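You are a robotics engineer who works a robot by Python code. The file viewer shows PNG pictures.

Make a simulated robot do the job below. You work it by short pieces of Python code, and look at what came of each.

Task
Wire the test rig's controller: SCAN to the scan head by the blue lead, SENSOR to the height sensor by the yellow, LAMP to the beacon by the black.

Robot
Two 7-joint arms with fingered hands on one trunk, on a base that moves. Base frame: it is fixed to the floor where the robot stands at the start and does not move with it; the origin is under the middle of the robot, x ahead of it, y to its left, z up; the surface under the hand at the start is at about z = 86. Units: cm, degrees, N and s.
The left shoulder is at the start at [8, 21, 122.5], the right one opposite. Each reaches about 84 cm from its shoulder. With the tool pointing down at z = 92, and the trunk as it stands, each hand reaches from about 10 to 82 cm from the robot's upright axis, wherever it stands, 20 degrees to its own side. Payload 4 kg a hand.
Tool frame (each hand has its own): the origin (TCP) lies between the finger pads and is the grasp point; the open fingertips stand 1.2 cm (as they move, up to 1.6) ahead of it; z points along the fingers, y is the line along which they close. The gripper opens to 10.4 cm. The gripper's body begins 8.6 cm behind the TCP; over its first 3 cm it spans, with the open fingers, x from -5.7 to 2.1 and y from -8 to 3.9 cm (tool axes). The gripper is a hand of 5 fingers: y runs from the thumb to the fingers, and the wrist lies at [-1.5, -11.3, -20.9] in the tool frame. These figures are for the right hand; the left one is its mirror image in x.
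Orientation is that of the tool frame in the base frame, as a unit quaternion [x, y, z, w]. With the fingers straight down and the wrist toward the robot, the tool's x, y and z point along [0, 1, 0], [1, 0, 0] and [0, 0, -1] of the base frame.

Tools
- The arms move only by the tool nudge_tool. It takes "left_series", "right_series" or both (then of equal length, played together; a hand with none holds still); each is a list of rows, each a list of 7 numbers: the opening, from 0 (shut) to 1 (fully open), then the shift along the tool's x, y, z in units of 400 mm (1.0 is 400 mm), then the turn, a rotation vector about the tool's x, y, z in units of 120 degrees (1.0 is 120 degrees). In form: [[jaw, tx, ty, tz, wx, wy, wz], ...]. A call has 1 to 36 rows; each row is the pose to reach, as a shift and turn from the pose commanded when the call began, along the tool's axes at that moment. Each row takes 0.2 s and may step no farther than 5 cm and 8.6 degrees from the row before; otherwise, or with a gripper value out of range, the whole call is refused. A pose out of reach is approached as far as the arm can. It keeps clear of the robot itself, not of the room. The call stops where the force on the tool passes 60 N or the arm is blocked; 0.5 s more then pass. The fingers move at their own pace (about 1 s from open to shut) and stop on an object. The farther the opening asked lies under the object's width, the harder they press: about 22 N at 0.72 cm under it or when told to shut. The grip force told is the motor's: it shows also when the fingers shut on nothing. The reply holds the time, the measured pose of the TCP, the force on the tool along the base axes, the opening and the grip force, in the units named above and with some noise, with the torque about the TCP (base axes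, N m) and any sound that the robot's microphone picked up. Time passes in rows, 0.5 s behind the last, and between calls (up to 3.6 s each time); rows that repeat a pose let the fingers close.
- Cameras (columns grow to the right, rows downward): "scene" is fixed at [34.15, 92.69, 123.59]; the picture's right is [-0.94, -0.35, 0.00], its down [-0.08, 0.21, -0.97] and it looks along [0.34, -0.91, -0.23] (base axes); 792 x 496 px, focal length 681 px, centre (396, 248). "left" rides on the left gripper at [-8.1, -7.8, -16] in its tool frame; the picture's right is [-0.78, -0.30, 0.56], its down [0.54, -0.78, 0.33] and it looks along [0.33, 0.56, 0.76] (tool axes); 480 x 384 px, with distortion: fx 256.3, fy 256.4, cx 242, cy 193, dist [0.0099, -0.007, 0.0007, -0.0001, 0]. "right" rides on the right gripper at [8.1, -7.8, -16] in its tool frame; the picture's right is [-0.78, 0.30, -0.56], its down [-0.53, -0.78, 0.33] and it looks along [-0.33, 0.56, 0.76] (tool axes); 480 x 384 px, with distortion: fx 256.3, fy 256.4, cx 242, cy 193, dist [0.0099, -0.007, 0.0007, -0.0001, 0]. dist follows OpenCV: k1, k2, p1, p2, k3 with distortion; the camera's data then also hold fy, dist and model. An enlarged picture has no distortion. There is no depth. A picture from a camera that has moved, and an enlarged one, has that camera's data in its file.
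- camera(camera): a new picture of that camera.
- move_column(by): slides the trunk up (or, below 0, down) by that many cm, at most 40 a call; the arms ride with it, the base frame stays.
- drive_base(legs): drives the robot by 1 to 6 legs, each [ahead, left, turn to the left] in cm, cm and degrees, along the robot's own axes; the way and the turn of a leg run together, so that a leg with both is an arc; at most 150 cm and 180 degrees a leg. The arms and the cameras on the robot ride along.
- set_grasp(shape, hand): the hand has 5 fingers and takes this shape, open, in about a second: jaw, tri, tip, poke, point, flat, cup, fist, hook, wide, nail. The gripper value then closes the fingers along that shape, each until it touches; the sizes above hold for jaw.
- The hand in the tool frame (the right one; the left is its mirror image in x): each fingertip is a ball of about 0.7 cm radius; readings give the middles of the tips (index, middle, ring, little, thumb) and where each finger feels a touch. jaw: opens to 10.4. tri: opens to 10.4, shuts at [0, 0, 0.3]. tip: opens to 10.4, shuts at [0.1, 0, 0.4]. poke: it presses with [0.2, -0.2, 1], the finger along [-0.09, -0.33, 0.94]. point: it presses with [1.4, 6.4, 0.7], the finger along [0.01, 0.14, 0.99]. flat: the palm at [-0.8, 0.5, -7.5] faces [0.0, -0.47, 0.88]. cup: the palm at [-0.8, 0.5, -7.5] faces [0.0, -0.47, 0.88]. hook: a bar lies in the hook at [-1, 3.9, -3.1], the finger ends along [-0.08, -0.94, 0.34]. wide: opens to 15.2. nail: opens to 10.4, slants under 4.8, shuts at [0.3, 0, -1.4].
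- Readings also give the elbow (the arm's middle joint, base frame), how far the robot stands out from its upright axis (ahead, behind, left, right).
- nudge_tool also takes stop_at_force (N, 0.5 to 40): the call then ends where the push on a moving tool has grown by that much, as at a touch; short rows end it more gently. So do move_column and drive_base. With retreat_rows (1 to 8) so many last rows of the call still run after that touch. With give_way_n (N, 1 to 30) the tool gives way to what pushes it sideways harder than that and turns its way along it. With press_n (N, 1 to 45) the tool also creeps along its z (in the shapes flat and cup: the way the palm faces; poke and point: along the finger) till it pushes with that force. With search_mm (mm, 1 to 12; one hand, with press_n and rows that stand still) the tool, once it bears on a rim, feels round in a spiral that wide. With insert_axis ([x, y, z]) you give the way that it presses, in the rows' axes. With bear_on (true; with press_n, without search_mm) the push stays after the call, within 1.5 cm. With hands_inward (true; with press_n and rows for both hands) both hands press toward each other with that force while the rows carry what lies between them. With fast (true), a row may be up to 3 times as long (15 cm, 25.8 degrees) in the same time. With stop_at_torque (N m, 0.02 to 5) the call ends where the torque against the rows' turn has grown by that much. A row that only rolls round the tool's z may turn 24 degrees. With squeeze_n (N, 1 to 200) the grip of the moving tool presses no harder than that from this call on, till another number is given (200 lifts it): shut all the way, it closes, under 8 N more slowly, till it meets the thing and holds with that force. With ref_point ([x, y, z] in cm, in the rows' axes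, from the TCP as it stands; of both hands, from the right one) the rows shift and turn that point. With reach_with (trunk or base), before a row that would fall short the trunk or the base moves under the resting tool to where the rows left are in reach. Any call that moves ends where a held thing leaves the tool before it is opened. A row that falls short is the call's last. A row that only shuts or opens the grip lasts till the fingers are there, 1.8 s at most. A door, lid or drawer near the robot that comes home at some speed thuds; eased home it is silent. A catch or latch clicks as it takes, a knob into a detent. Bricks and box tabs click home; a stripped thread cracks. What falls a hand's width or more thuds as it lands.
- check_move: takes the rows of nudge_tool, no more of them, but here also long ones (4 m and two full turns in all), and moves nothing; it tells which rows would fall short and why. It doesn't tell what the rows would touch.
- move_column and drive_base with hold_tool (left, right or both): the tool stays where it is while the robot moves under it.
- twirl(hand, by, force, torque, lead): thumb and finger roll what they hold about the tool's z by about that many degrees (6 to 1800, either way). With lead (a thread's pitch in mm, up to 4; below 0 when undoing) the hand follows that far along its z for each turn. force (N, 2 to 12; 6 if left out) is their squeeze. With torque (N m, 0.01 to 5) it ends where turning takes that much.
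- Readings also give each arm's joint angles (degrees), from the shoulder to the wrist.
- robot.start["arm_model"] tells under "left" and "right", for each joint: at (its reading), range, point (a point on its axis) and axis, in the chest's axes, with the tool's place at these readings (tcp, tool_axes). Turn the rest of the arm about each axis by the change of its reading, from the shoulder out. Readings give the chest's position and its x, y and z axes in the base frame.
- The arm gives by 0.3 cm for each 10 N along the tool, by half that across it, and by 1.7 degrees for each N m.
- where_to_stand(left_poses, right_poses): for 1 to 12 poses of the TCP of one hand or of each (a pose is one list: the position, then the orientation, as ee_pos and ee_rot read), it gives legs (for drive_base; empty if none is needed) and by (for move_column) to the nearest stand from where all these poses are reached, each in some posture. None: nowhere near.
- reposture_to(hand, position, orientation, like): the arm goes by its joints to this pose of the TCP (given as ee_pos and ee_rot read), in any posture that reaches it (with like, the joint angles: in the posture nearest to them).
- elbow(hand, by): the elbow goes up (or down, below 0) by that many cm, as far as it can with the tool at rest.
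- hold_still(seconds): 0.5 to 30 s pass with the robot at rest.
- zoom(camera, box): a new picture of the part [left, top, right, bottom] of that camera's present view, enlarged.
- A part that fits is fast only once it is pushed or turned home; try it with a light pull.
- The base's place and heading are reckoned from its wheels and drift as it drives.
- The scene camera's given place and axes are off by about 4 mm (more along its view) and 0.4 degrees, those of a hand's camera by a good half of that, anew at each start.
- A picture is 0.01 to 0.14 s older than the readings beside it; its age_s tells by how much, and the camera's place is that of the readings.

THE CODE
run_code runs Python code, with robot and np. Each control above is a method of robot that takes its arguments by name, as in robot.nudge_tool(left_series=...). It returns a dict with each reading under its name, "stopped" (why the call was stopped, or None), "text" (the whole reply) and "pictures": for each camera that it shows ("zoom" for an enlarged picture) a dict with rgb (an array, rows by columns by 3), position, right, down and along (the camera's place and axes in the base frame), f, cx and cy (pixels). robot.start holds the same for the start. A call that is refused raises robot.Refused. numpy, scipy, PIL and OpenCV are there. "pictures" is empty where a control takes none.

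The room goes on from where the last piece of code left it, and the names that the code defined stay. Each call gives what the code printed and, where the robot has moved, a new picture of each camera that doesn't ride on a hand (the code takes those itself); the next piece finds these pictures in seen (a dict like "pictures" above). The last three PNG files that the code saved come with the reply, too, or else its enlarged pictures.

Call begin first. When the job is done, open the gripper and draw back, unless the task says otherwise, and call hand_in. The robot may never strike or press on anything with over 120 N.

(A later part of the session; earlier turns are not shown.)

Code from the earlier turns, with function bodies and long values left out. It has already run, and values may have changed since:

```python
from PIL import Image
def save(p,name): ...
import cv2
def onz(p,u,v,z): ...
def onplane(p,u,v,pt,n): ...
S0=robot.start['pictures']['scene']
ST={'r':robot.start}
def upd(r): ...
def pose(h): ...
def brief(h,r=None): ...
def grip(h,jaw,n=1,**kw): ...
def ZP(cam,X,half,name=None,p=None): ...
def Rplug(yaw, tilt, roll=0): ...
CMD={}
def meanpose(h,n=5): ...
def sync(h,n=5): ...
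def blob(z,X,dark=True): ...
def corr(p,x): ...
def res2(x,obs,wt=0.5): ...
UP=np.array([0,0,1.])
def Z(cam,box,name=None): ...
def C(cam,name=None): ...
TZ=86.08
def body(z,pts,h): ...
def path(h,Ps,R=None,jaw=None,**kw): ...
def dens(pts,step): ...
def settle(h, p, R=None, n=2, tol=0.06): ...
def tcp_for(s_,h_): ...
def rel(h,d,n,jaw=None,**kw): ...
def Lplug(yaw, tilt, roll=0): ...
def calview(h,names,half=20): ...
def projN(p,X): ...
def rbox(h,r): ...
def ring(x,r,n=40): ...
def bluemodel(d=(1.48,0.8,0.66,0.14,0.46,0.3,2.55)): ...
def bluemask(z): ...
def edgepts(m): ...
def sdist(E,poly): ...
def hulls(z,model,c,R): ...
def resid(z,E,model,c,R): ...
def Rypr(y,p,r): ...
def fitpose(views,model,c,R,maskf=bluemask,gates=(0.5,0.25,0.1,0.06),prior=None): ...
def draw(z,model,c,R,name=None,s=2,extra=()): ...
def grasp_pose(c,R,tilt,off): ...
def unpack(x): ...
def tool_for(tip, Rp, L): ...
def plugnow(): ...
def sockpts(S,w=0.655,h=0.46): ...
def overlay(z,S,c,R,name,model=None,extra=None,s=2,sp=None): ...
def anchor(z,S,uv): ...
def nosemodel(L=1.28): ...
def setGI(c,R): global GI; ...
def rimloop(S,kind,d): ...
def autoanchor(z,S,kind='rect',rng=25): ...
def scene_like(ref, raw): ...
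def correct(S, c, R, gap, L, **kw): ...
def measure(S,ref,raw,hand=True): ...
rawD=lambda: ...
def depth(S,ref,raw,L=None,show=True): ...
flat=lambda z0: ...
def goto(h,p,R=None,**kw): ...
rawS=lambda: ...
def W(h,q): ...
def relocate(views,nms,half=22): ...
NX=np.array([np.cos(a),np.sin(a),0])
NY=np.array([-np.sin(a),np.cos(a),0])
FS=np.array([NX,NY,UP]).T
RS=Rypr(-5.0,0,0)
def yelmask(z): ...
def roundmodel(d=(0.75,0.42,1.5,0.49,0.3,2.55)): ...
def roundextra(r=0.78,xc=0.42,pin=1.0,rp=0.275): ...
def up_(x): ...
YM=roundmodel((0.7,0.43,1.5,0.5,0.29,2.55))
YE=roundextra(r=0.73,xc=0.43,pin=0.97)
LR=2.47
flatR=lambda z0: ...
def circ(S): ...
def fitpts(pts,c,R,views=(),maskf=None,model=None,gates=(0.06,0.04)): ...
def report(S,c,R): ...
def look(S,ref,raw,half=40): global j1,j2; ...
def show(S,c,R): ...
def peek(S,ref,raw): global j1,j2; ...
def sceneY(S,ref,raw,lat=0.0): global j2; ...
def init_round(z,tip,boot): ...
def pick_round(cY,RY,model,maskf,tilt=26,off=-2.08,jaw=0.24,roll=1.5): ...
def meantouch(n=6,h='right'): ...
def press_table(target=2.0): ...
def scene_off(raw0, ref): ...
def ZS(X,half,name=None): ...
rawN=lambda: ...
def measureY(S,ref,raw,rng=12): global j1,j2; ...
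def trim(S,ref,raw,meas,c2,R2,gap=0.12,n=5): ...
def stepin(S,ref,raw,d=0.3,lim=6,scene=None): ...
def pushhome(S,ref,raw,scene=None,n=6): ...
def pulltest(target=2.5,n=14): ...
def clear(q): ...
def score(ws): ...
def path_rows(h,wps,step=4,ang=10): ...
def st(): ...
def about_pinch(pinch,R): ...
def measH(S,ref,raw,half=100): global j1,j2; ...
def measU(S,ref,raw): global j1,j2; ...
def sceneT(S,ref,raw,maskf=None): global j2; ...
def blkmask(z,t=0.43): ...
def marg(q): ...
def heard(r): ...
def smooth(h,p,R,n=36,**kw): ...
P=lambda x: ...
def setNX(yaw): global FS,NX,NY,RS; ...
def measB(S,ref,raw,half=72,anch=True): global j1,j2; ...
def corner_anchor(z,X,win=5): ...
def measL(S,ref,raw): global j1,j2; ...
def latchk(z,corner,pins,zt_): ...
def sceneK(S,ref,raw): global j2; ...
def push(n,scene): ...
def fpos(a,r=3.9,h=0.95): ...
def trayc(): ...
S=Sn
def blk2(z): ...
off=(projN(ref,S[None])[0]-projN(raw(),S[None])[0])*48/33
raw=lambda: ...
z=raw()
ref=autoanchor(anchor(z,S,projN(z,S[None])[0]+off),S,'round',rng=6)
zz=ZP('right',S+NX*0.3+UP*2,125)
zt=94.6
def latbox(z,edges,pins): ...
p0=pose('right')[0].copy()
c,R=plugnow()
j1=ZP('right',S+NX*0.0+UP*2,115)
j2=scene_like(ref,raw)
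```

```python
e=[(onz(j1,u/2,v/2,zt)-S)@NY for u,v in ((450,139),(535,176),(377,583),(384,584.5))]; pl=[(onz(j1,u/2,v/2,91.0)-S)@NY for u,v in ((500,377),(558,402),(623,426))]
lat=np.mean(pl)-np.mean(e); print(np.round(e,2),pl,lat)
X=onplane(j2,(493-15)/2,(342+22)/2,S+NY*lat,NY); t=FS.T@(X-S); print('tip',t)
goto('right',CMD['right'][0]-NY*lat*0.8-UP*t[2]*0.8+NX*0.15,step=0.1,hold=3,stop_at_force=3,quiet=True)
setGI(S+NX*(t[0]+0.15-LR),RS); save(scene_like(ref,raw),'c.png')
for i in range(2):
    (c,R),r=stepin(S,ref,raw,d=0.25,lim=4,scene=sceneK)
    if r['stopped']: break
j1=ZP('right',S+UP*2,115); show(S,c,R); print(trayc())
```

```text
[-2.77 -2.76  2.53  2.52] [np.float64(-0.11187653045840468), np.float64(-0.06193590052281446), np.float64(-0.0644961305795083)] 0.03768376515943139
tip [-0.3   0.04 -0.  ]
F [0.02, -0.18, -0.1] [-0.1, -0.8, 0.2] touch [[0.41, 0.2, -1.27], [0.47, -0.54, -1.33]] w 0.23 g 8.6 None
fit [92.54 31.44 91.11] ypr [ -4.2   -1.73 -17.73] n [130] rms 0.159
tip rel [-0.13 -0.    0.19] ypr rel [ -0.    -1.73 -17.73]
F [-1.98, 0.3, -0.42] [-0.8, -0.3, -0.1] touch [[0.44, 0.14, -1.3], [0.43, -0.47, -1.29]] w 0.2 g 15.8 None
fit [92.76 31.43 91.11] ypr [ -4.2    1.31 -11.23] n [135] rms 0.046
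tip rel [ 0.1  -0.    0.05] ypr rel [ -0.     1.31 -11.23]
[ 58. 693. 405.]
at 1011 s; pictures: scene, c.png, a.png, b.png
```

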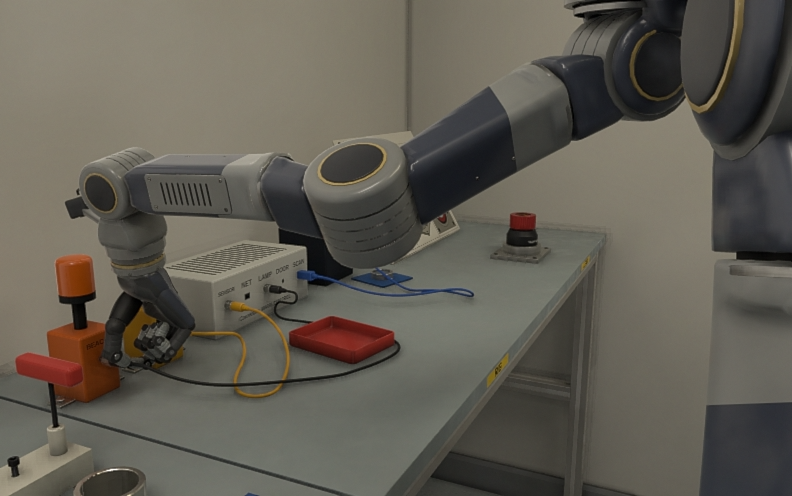

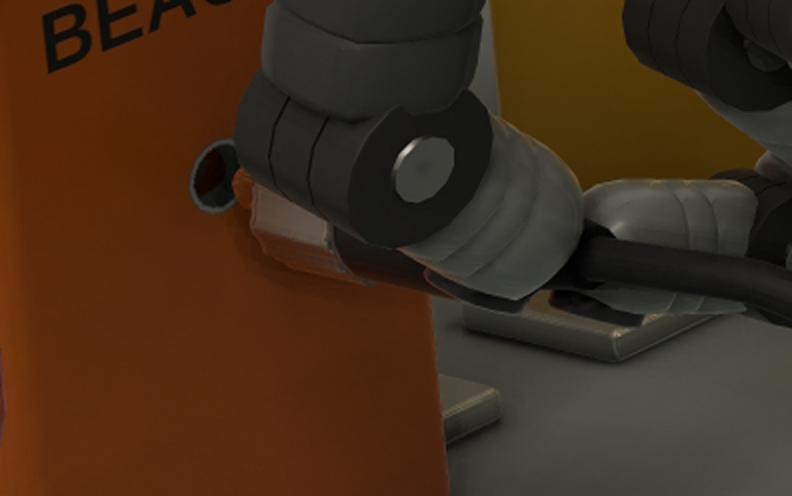

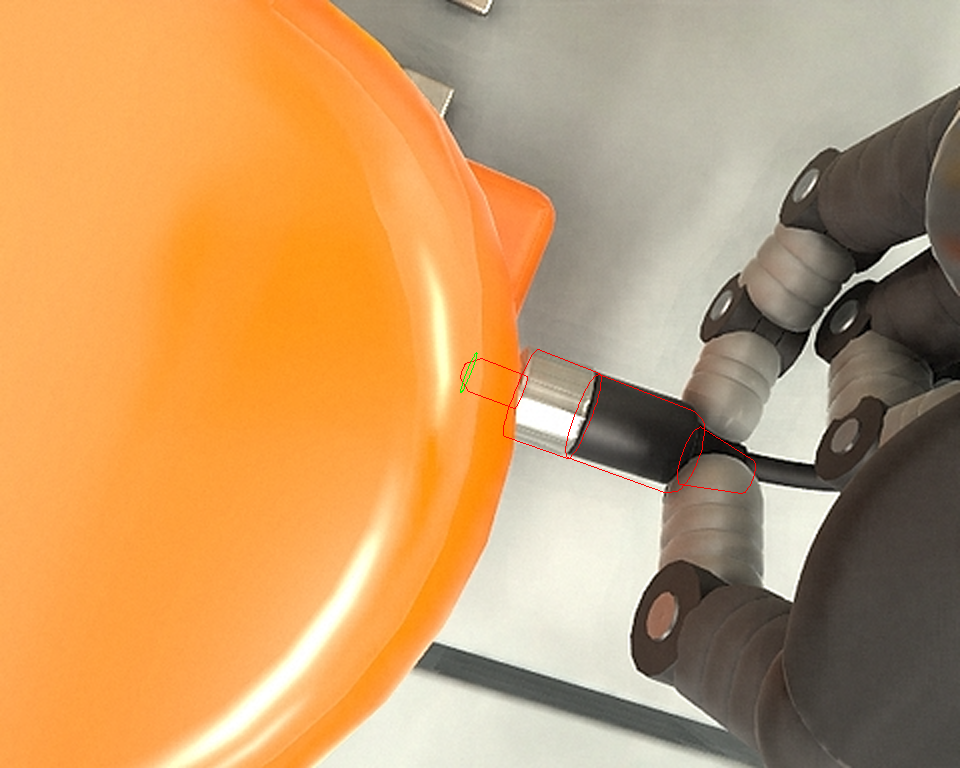

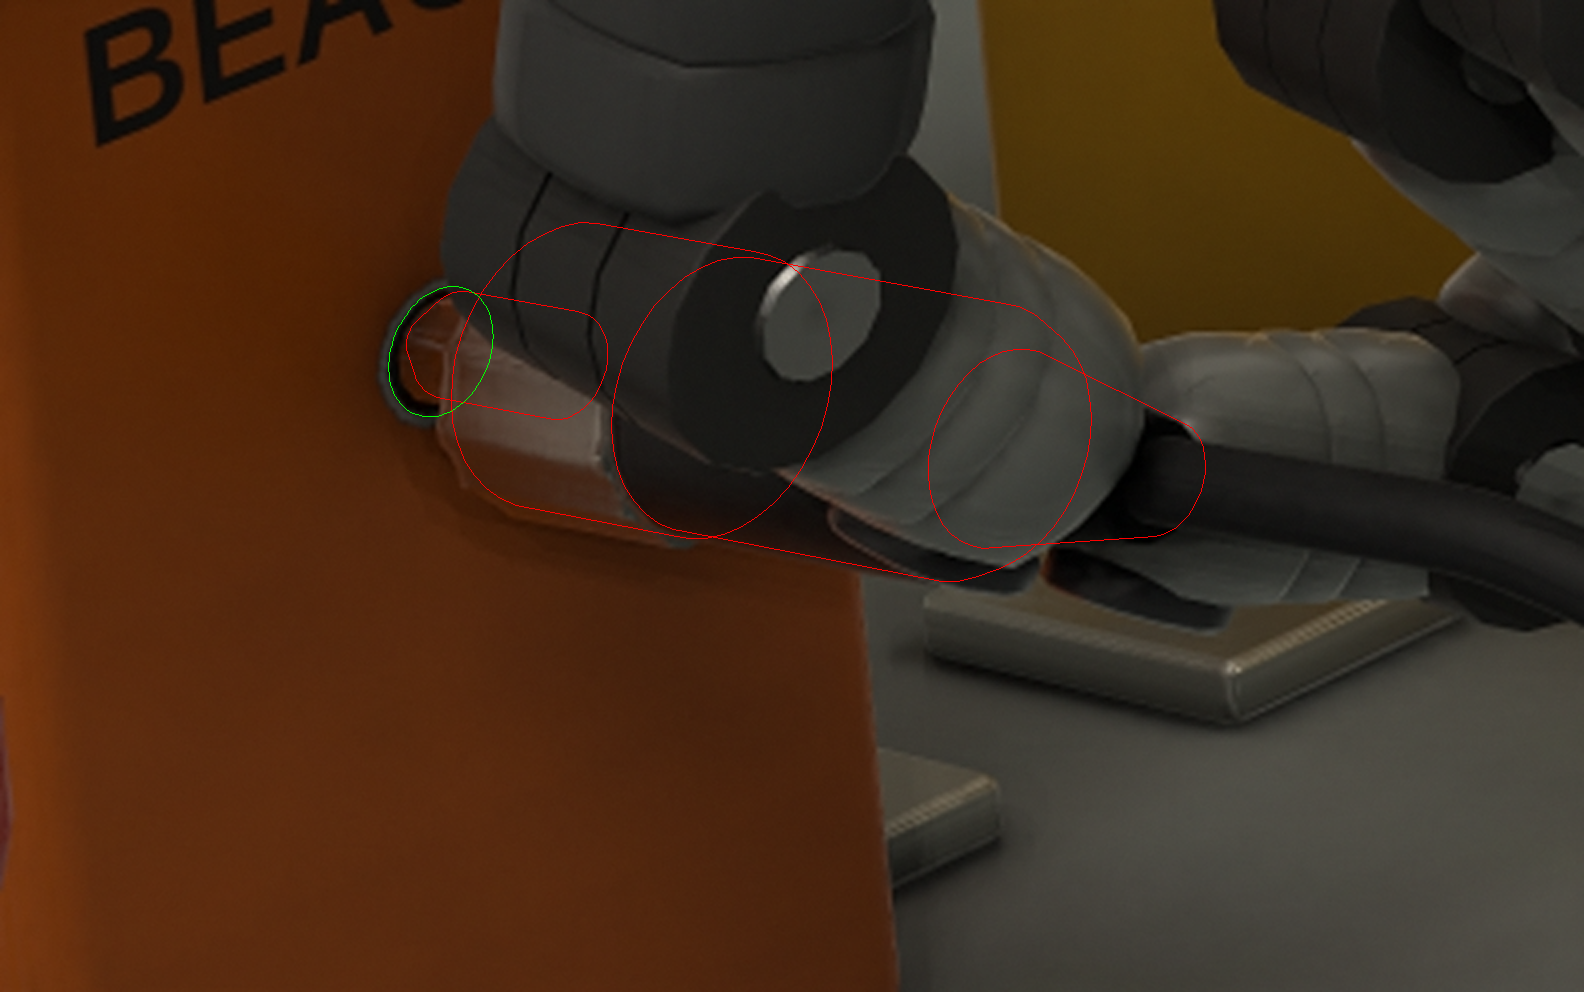

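```python
c,R=push(3,sceneK); j1=ZP('right',S+UP*2,115); show(S,c,R); print(trayc())
```

```text
F [-3.44, 0.03, -0.26] [-3.6, 0.5, 0.3] touch [[0.49, 0.13, -1.24], [0.27, -0.5, -1.32]] w 0.08 g 20.0 None
fit [92.81 31.42 91.06] ypr [ -4.2   -0.73 -36.49] n [101] rms 0.103
tip rel [ 0.15 -0.    0.09] ypr rel [ -0.    -0.73 -36.49]
[]
F [-8.05, 0.19, -1.06] [-8.0, 0.0, -1.5] touch [[0.5, 0.19, -1.19], [0.32, -0.45, -1.29]] w 0.07 g 20.2 None
fit [93.05 31.41 91.03] ypr [ -4.2    0.38 -19.38] n [125] rms 0.033
tip rel [ 0.39 -0.    0.01] ypr rel [ -0.     0.38 -19.38]
[]
  ERR [-0.39  0.18 -0.13] 0.4
F [-11.56, -0.63, -2.24] [-11.5, -0.8, -2.6] touch [[0.5, 0.31, -1.13], [0.17, -0.47, -1.29]] w 0.06 g 20.2 None
fit [93.21 31.39 91.01] ypr [-4.2   0.16 -0.29] n [119] rms 0.013
tip rel [ 0.55 -0.    0.  ] ypr rel [-0.    0.16 -0.29]
[]
[ 58. 693. 405.]
at 1015 s; pictures: scene, a.png, b.png
```

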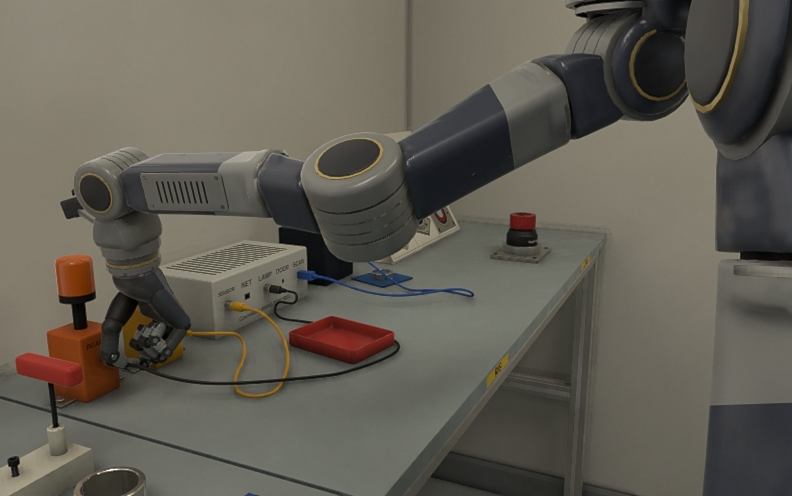

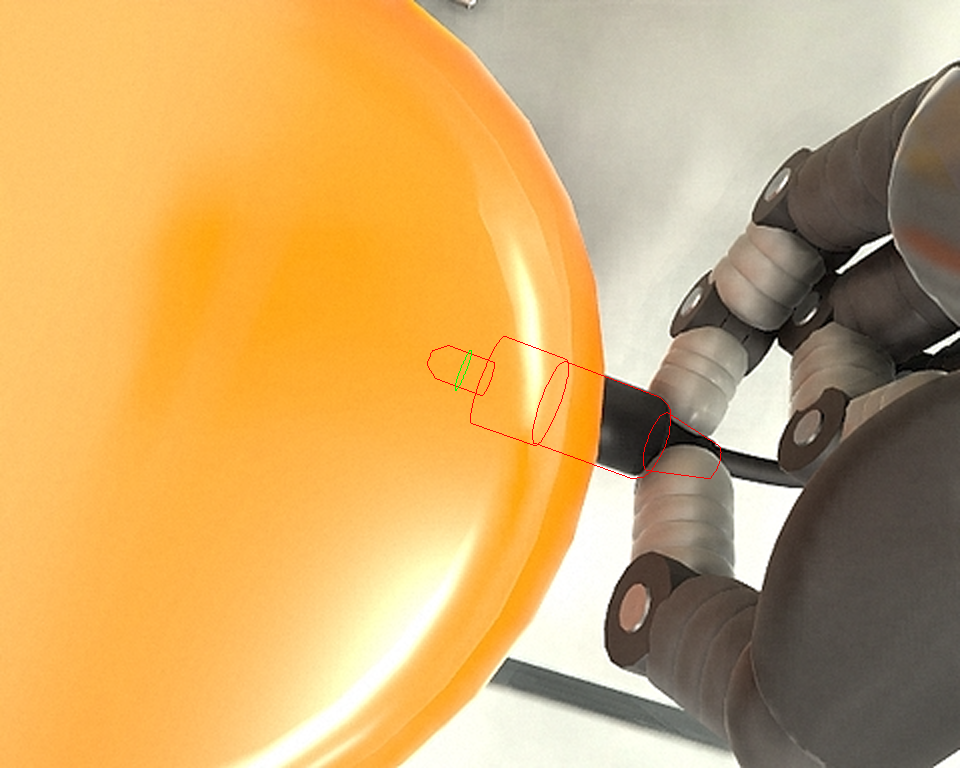

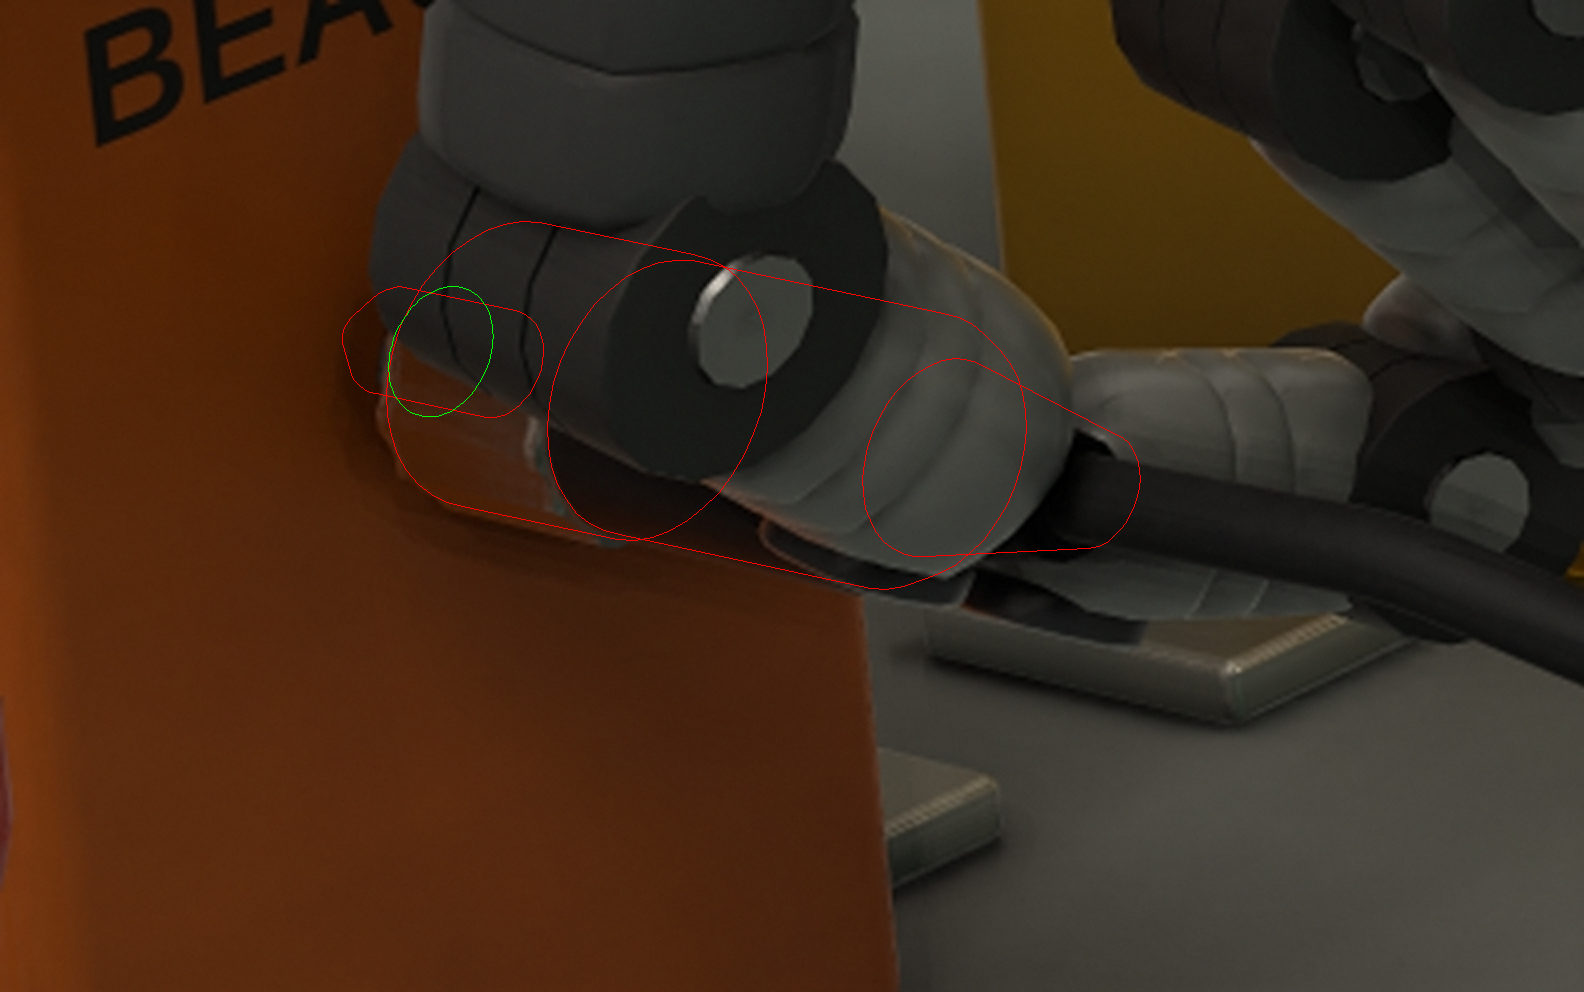

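```python
c,R=push(2,sceneK); j1=ZP('right',S+UP*2,115); show(S,c,R)
```

```text
['heard: snap']
F [-9.32, -0.69, -2.03] [-9.0, -0.9, -1.2] touch [[0.48, 0.36, -1.2], [0.25, -0.4, -1.38]] w 0.06 g 19.9 None
fit [93.56 31.37 91.02] ypr [-4.2   0.49 -0.08] n [121] rms 0.011
tip rel [ 0.9 -0.   0. ] ypr rel [-0.    0.49 -0.08]
['heard: snap']
at 1016 s; pictures: scene, a.png, b.png
```

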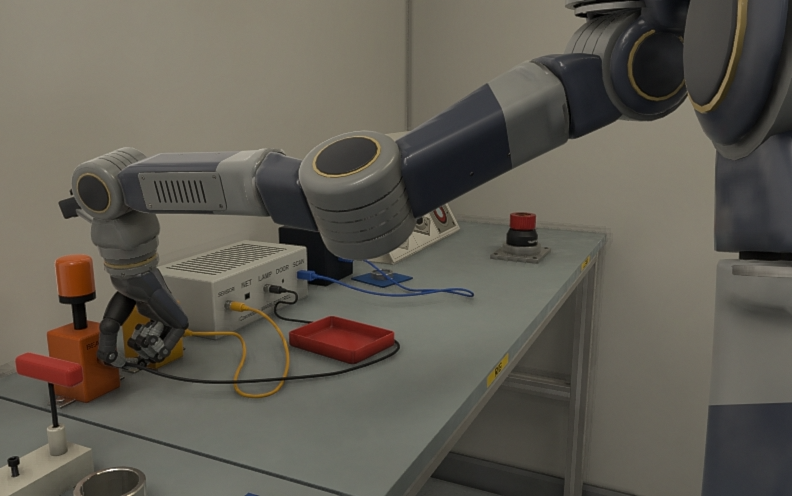

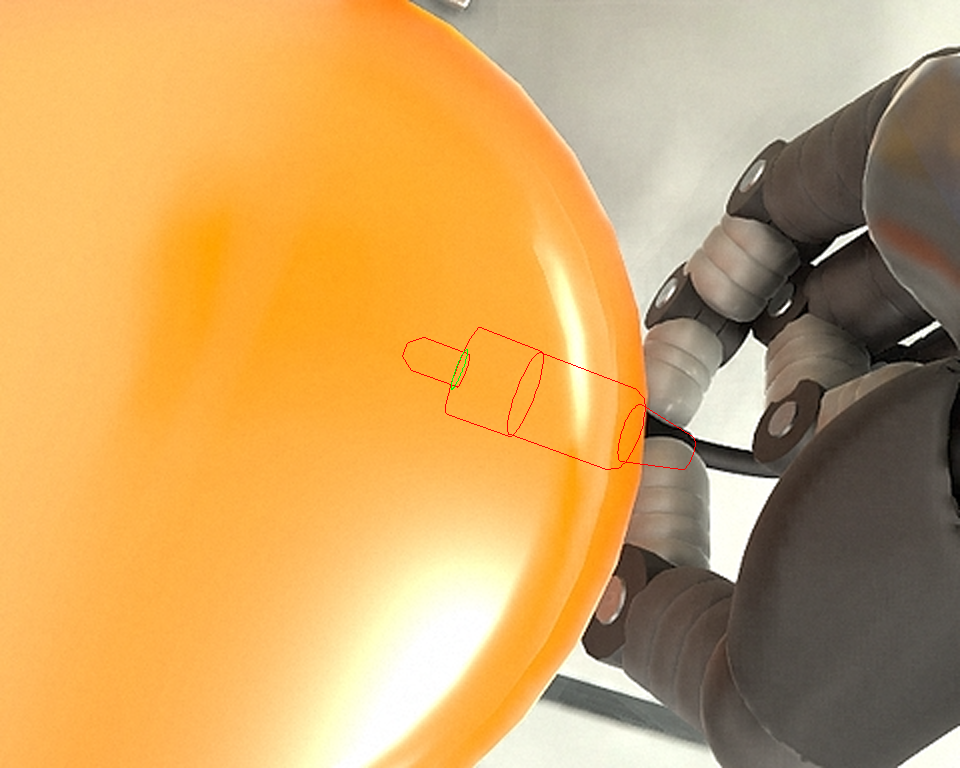

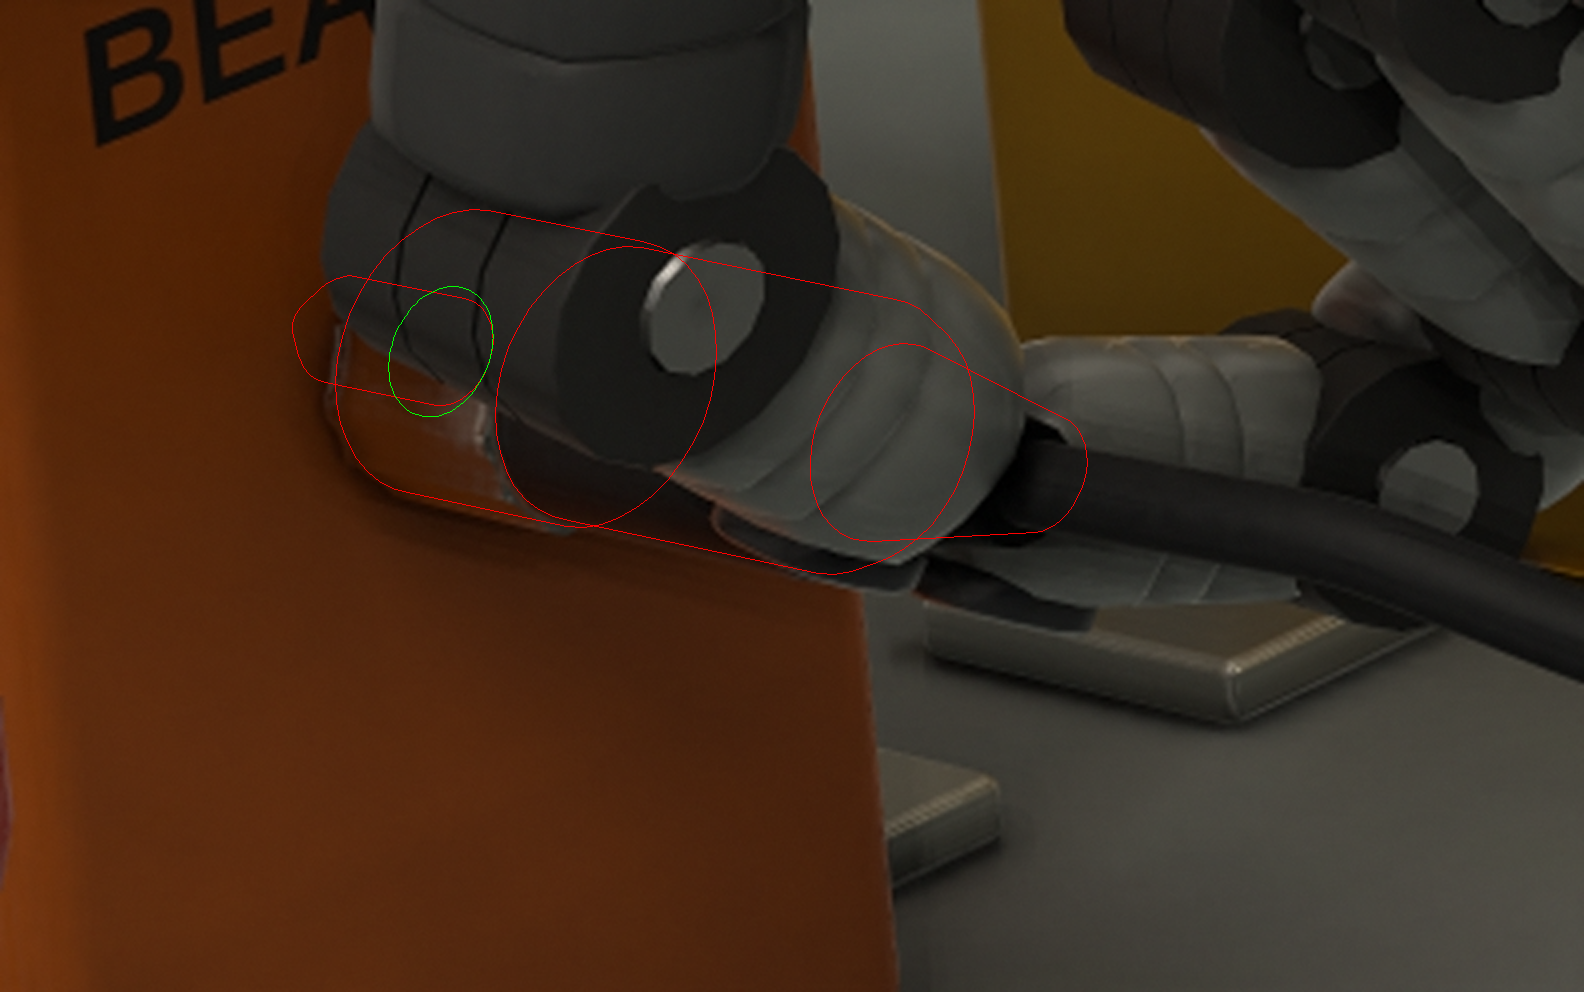

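```python
for i in range(2):
    (c,R),r=stepin(S,ref,raw,d=0.16,lim=7,scene=sceneK); heard(r)
    if -np.array(ST['r']['right_mean force'])@NX>12.5: break
f=pulltest(2.2,18); c,R=sceneK(S,ref,raw)
goto('right',CMD['right'][0]+NX*0.15,hold=2,quiet=True); print(ST['r']['right_mean force'])
r=grip('right',0.25,2); heard(r); brief('right')
Rt=CMD['right'][1]
r=goto('right',CMD['right'][0]-Rt[:,2]*3-NX*1.5,step=0.5,quiet=True,stop_at_force=4); heard(r)
r=goto('right',CMD['right'][0]-NX*8+UP*5,step=1.5,hold=2,quiet=True); heard(r); st()
j2=scene_like(ref,raw); overlay(j2,S,S+NX*(0.97-LR),RS,'b.png',YM,YE,s=1,sp=circ(S)); p=C('right','a.png'); ZP('right',S-NX*1.5,50,'c.png',p=p); print(trayc())
```

```text
ERR [-0.43  0.08 -0.19] 0.4
F [-12.07, 0.29, -1.32] [-11.7, 0.6, -1.0] touch [[0.48, 0.35, -1.11], [0.23, -0.58, -1.3]] w 0.06 g 20.0 None
fit [93.59 31.37 90.99] ypr [-4.2  -0.13 -0.15] n [119] rms 0.011
tip rel [ 0.93 -0.    0.  ] ypr rel [-0.   -0.13 -0.15]
  ERR [-0.47  0.14 -0.  ] 0.4
F [-13.86, -0.48, -1.14] [-13.8, 0.4, -0.9] touch [[0.42, 0.31, -1.19], [0.23, -0.48, -1.32]] w 0.06 g 20.0 None
fit [93.59 31.37 91.01] ypr [-4.2   0.34 -0.01] n [121] rms 0.011
tip rel [ 0.93 -0.    0.  ] ypr rel [-0.    0.34 -0.01]
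[(-13.4, 89.17), (-11.6, 89.16), (-8.2, 89.14), (-5.6, 89.11), (-2.1, 88.9), (0.3, 88.96), (2.1, 88.8), (3.5, 88.8)]
fit [93.33 31.39 90.94] ypr [ -4.2   -1.34 -17.33] n [121] rms 0.029
tip rel [ 0.67 -0.    0.  ] ypr rel [ -0.    -1.34 -17.33]
[1.54, -0.93, -0.08]
right pos [91.23, 31.95, 89.82] F [-0.5, -0.9, -0.5] M [0.02, -0.01, 0.01] w 2.68 g 0.0 stop: None
[81.24 31.37 97.4 ] [-42.3, 65.5, 68.1, 78.9, -70.9, -98.7, 89.3] [49.9, 41.44, 112.52] w 2.68 g 0.0 F [-0.3, -0.6, -0.2]
[ 57. 693. 405.]
at 1032 s; pictures: scene, b.png, a.png, c.png
```

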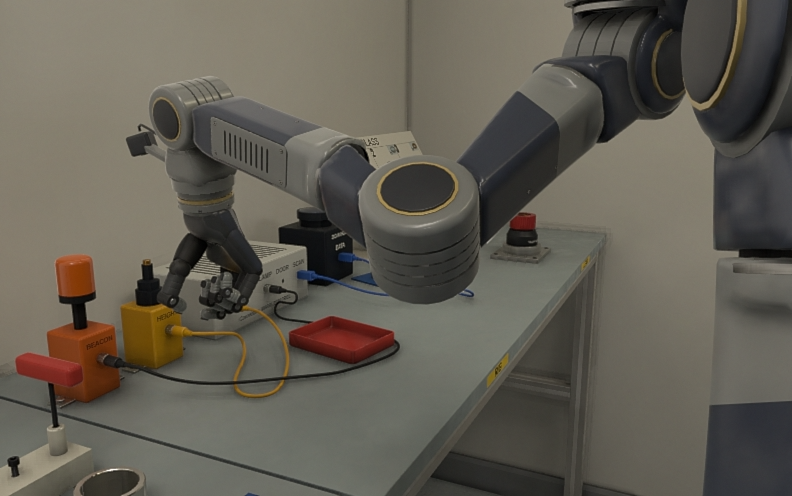

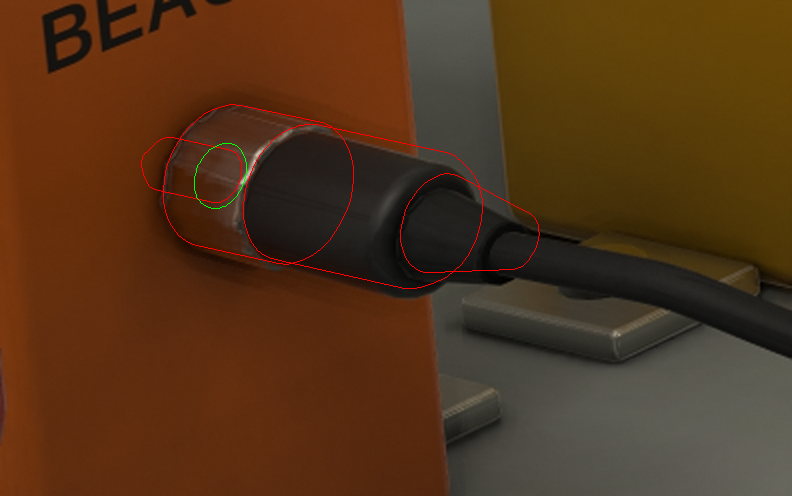

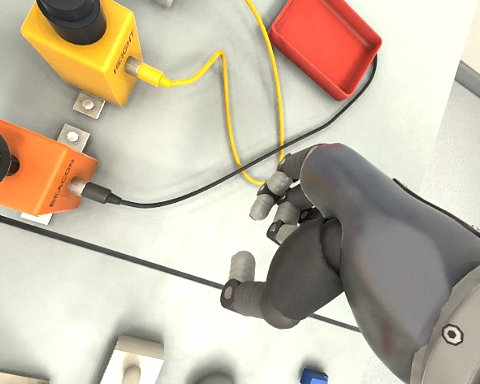

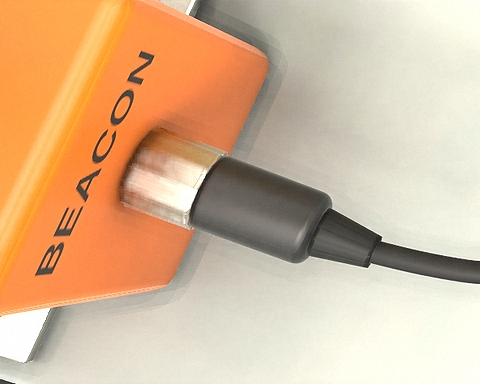

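```python
w=[((72,26,110),Rplug(15,30,10))]
r=robot.check_move(right_series=path_rows('right',w,2,5)); print(r['text'].split('\n')[0][:200])
goto('right',*w[0],step=2,ang=5,quiet=True); st()
r=grip('right',1.0,2,squeeze_n=200); r=grip('left',1.0,2); heard(r)
r=upd(robot.drive_base(legs=[[-14,-6,-8]])); heard(r); sync('right'); print(r['robot x, y, heading']); st()
upd(robot.hold_still(seconds=3))
def tile(zs,name):
    ims=[cv2.resize(z['rgb'],(594,372),interpolation=cv2.INTER_AREA) for z in zs]
    Image.fromarray(np.clip(np.vstack([np.hstack(ims[i:i+2]) for i in range(0,len(ims),2)]).astype(float)*1.5,0,255).astype(np.uint8)).save(name)
tile([Z('scene',b) for b in ([280,252,336,287],[318,230,374,265],[210,285,266,320],[146,308,202,343],[250,268,306,303],[80,335,136,370])],'a.png')
zt_=Z('scene',[270,295,420,389],'b.png')
st0=robot.start['pictures']['scene']
A=[onz(S0,270+u*150/792,295+v*94/496,TZ+2) for u,v in ((133,203),(497,290),(686,181),(335,108))]
print(A); C('right','c.png');
```

```text
every row is in reach
[ 72.02  25.98 110.08] [-62.2, 55.5, 54.6, 122.1, -76.2, -96.9, 58.5] [40.74, 41.55, 107.88] w 2.68 g 0.1 F [1.1, -0.5, 1.3]
[11.3, 27.97, 6.1]
[ 57.49  10.95 110.04] [-62.2, 55.4, 54.7, 122.1, -76.2, -96.9, 58.6] [28.54, 30.97, 107.21] w 9.91 g 0.1 F [0.4, -0.3, 0.2]
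[array([81.75,  7.24, 88.08]), array([69.46,  9.81, 88.08]), array([67.64,  0.09, 88.08]), array([79.97, -2.36, 88.08])]
at 1049 s; pictures: scene, a.png, b.png, c.png
```

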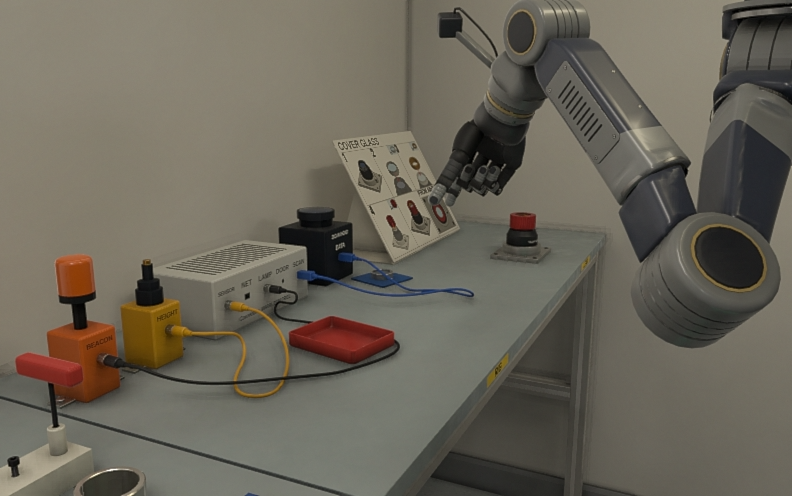

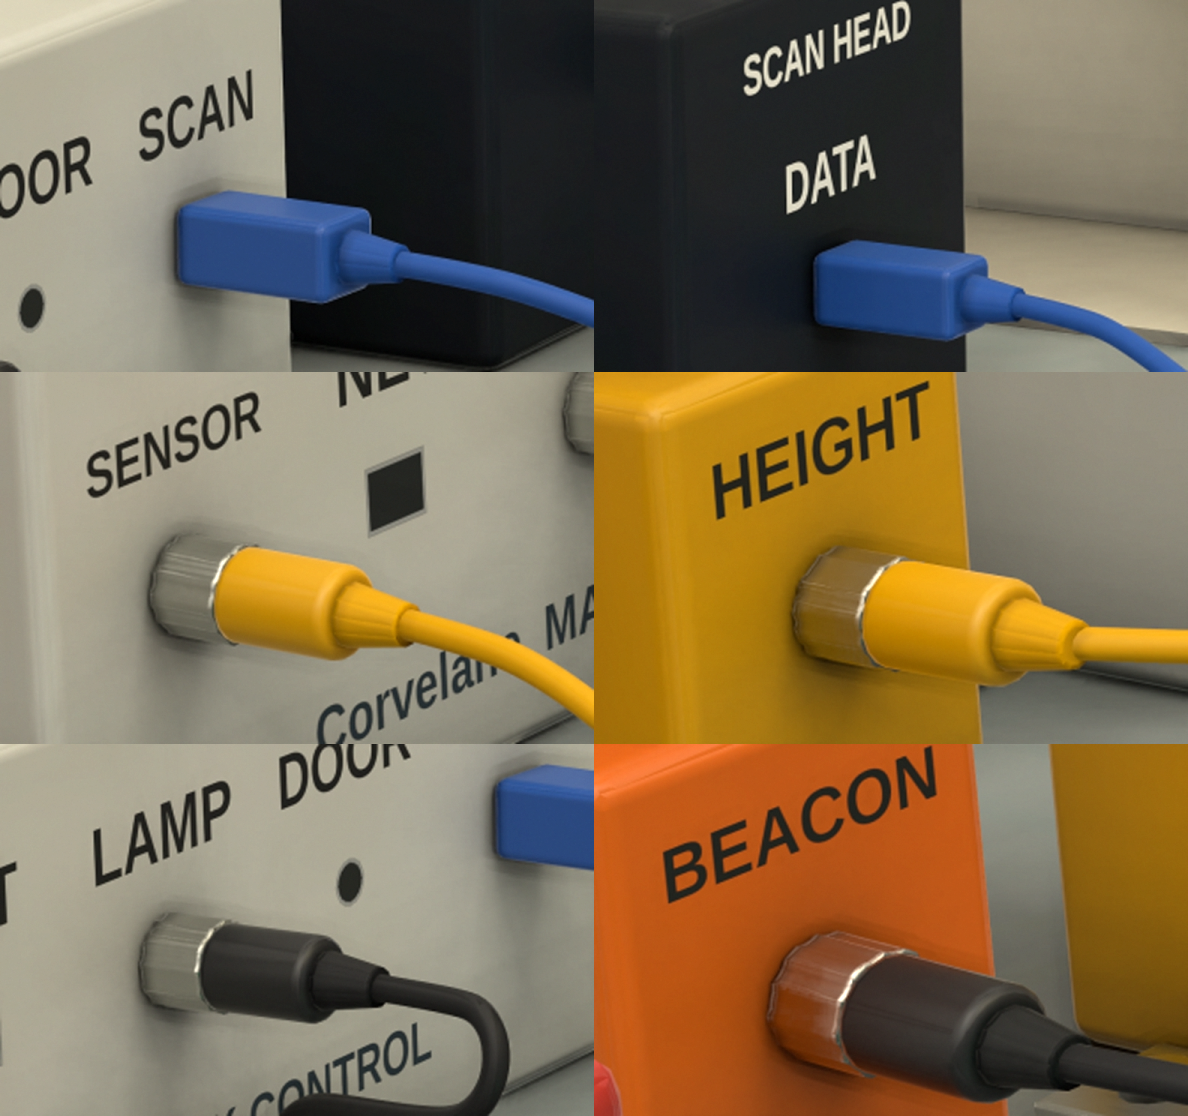

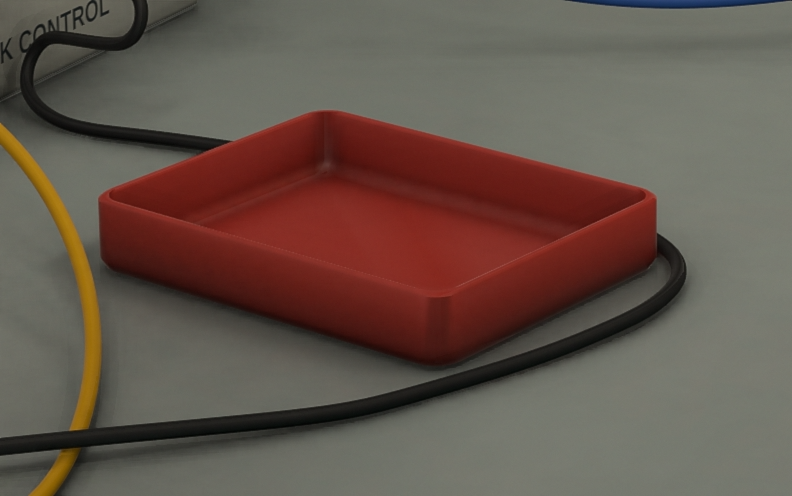

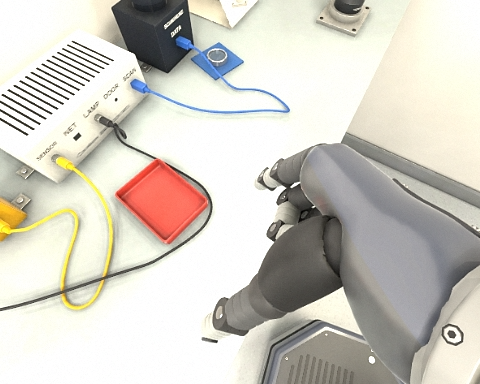

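```python
B=[onz(S0,270+u*150/792,295+v*94/496,TZ+2) for u,v in ((100,195),(438,298),(656,194),(326,111))]
A_,B_=np.array(A),np.array(B); print('shift',(B_-A_).mean(0))
ang=lambda X: np.degrees(np.arctan2(*((X[0]-X[1])+(X[3]-X[2]))[[1,0]])); print('turn',ang(B_)-ang(A_))
now=C('scene'); Image.fromarray(np.clip(np.vstack([st0['rgb'][120:,:640],now['rgb'][120:,:640]]).astype(float)*1.4,0,255).astype(np.uint8)).resize((1120,1316),Image.BICUBIC).save('a.png')
```

```text
shift [0.75 0.62 0.  ]
turn -5.232070824458722
at 1049 s; pictures: a.png
```

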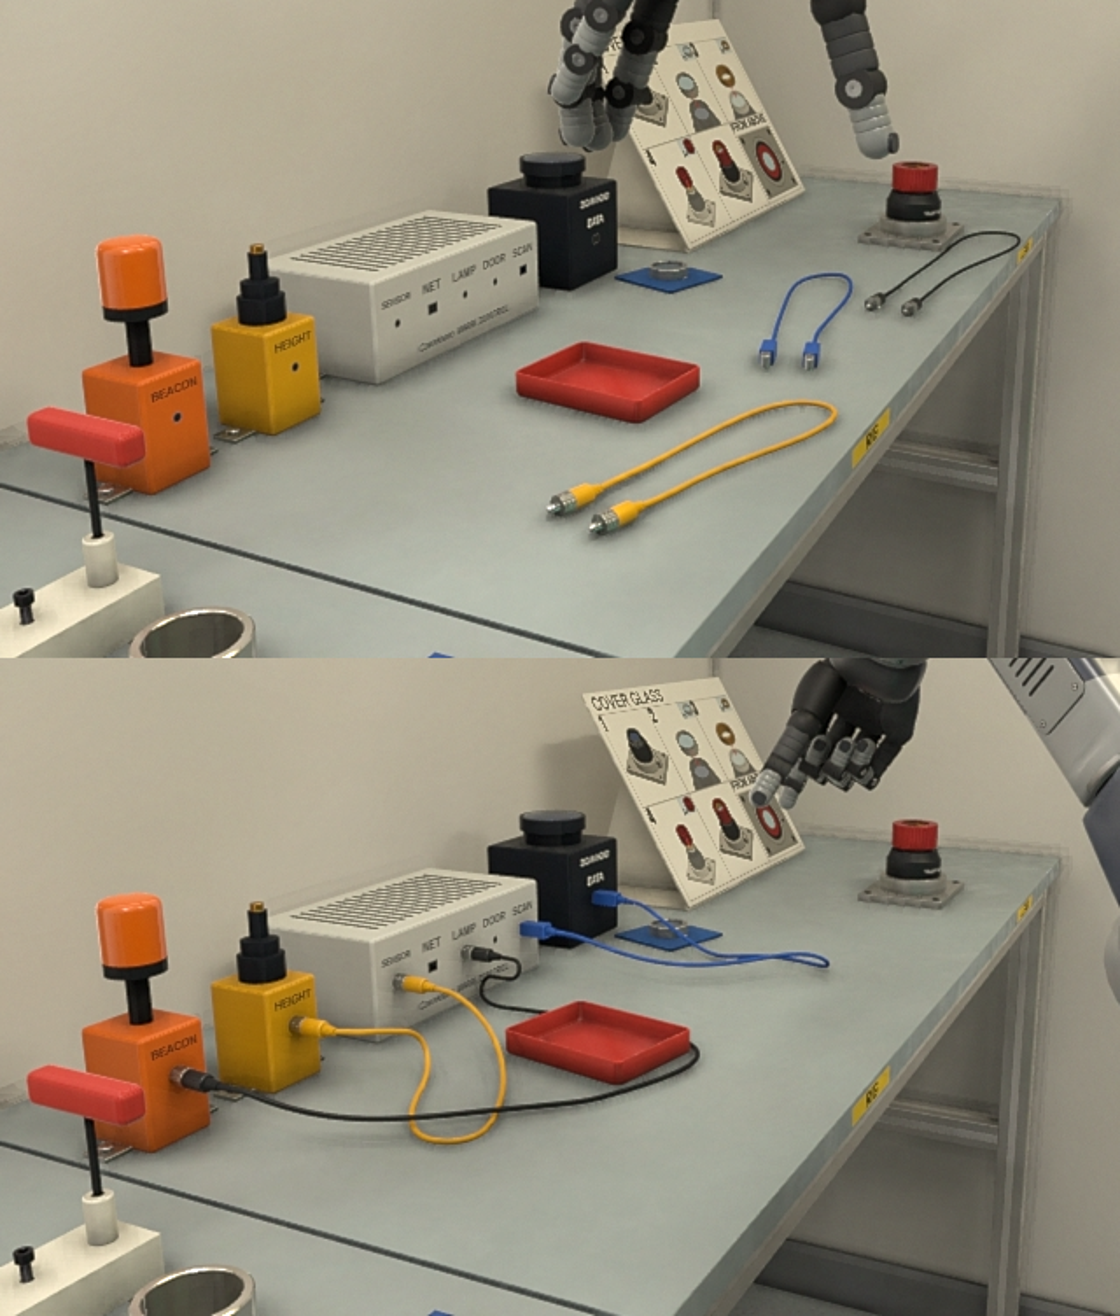

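Request:
hand_in()

```text
Handed in.
```

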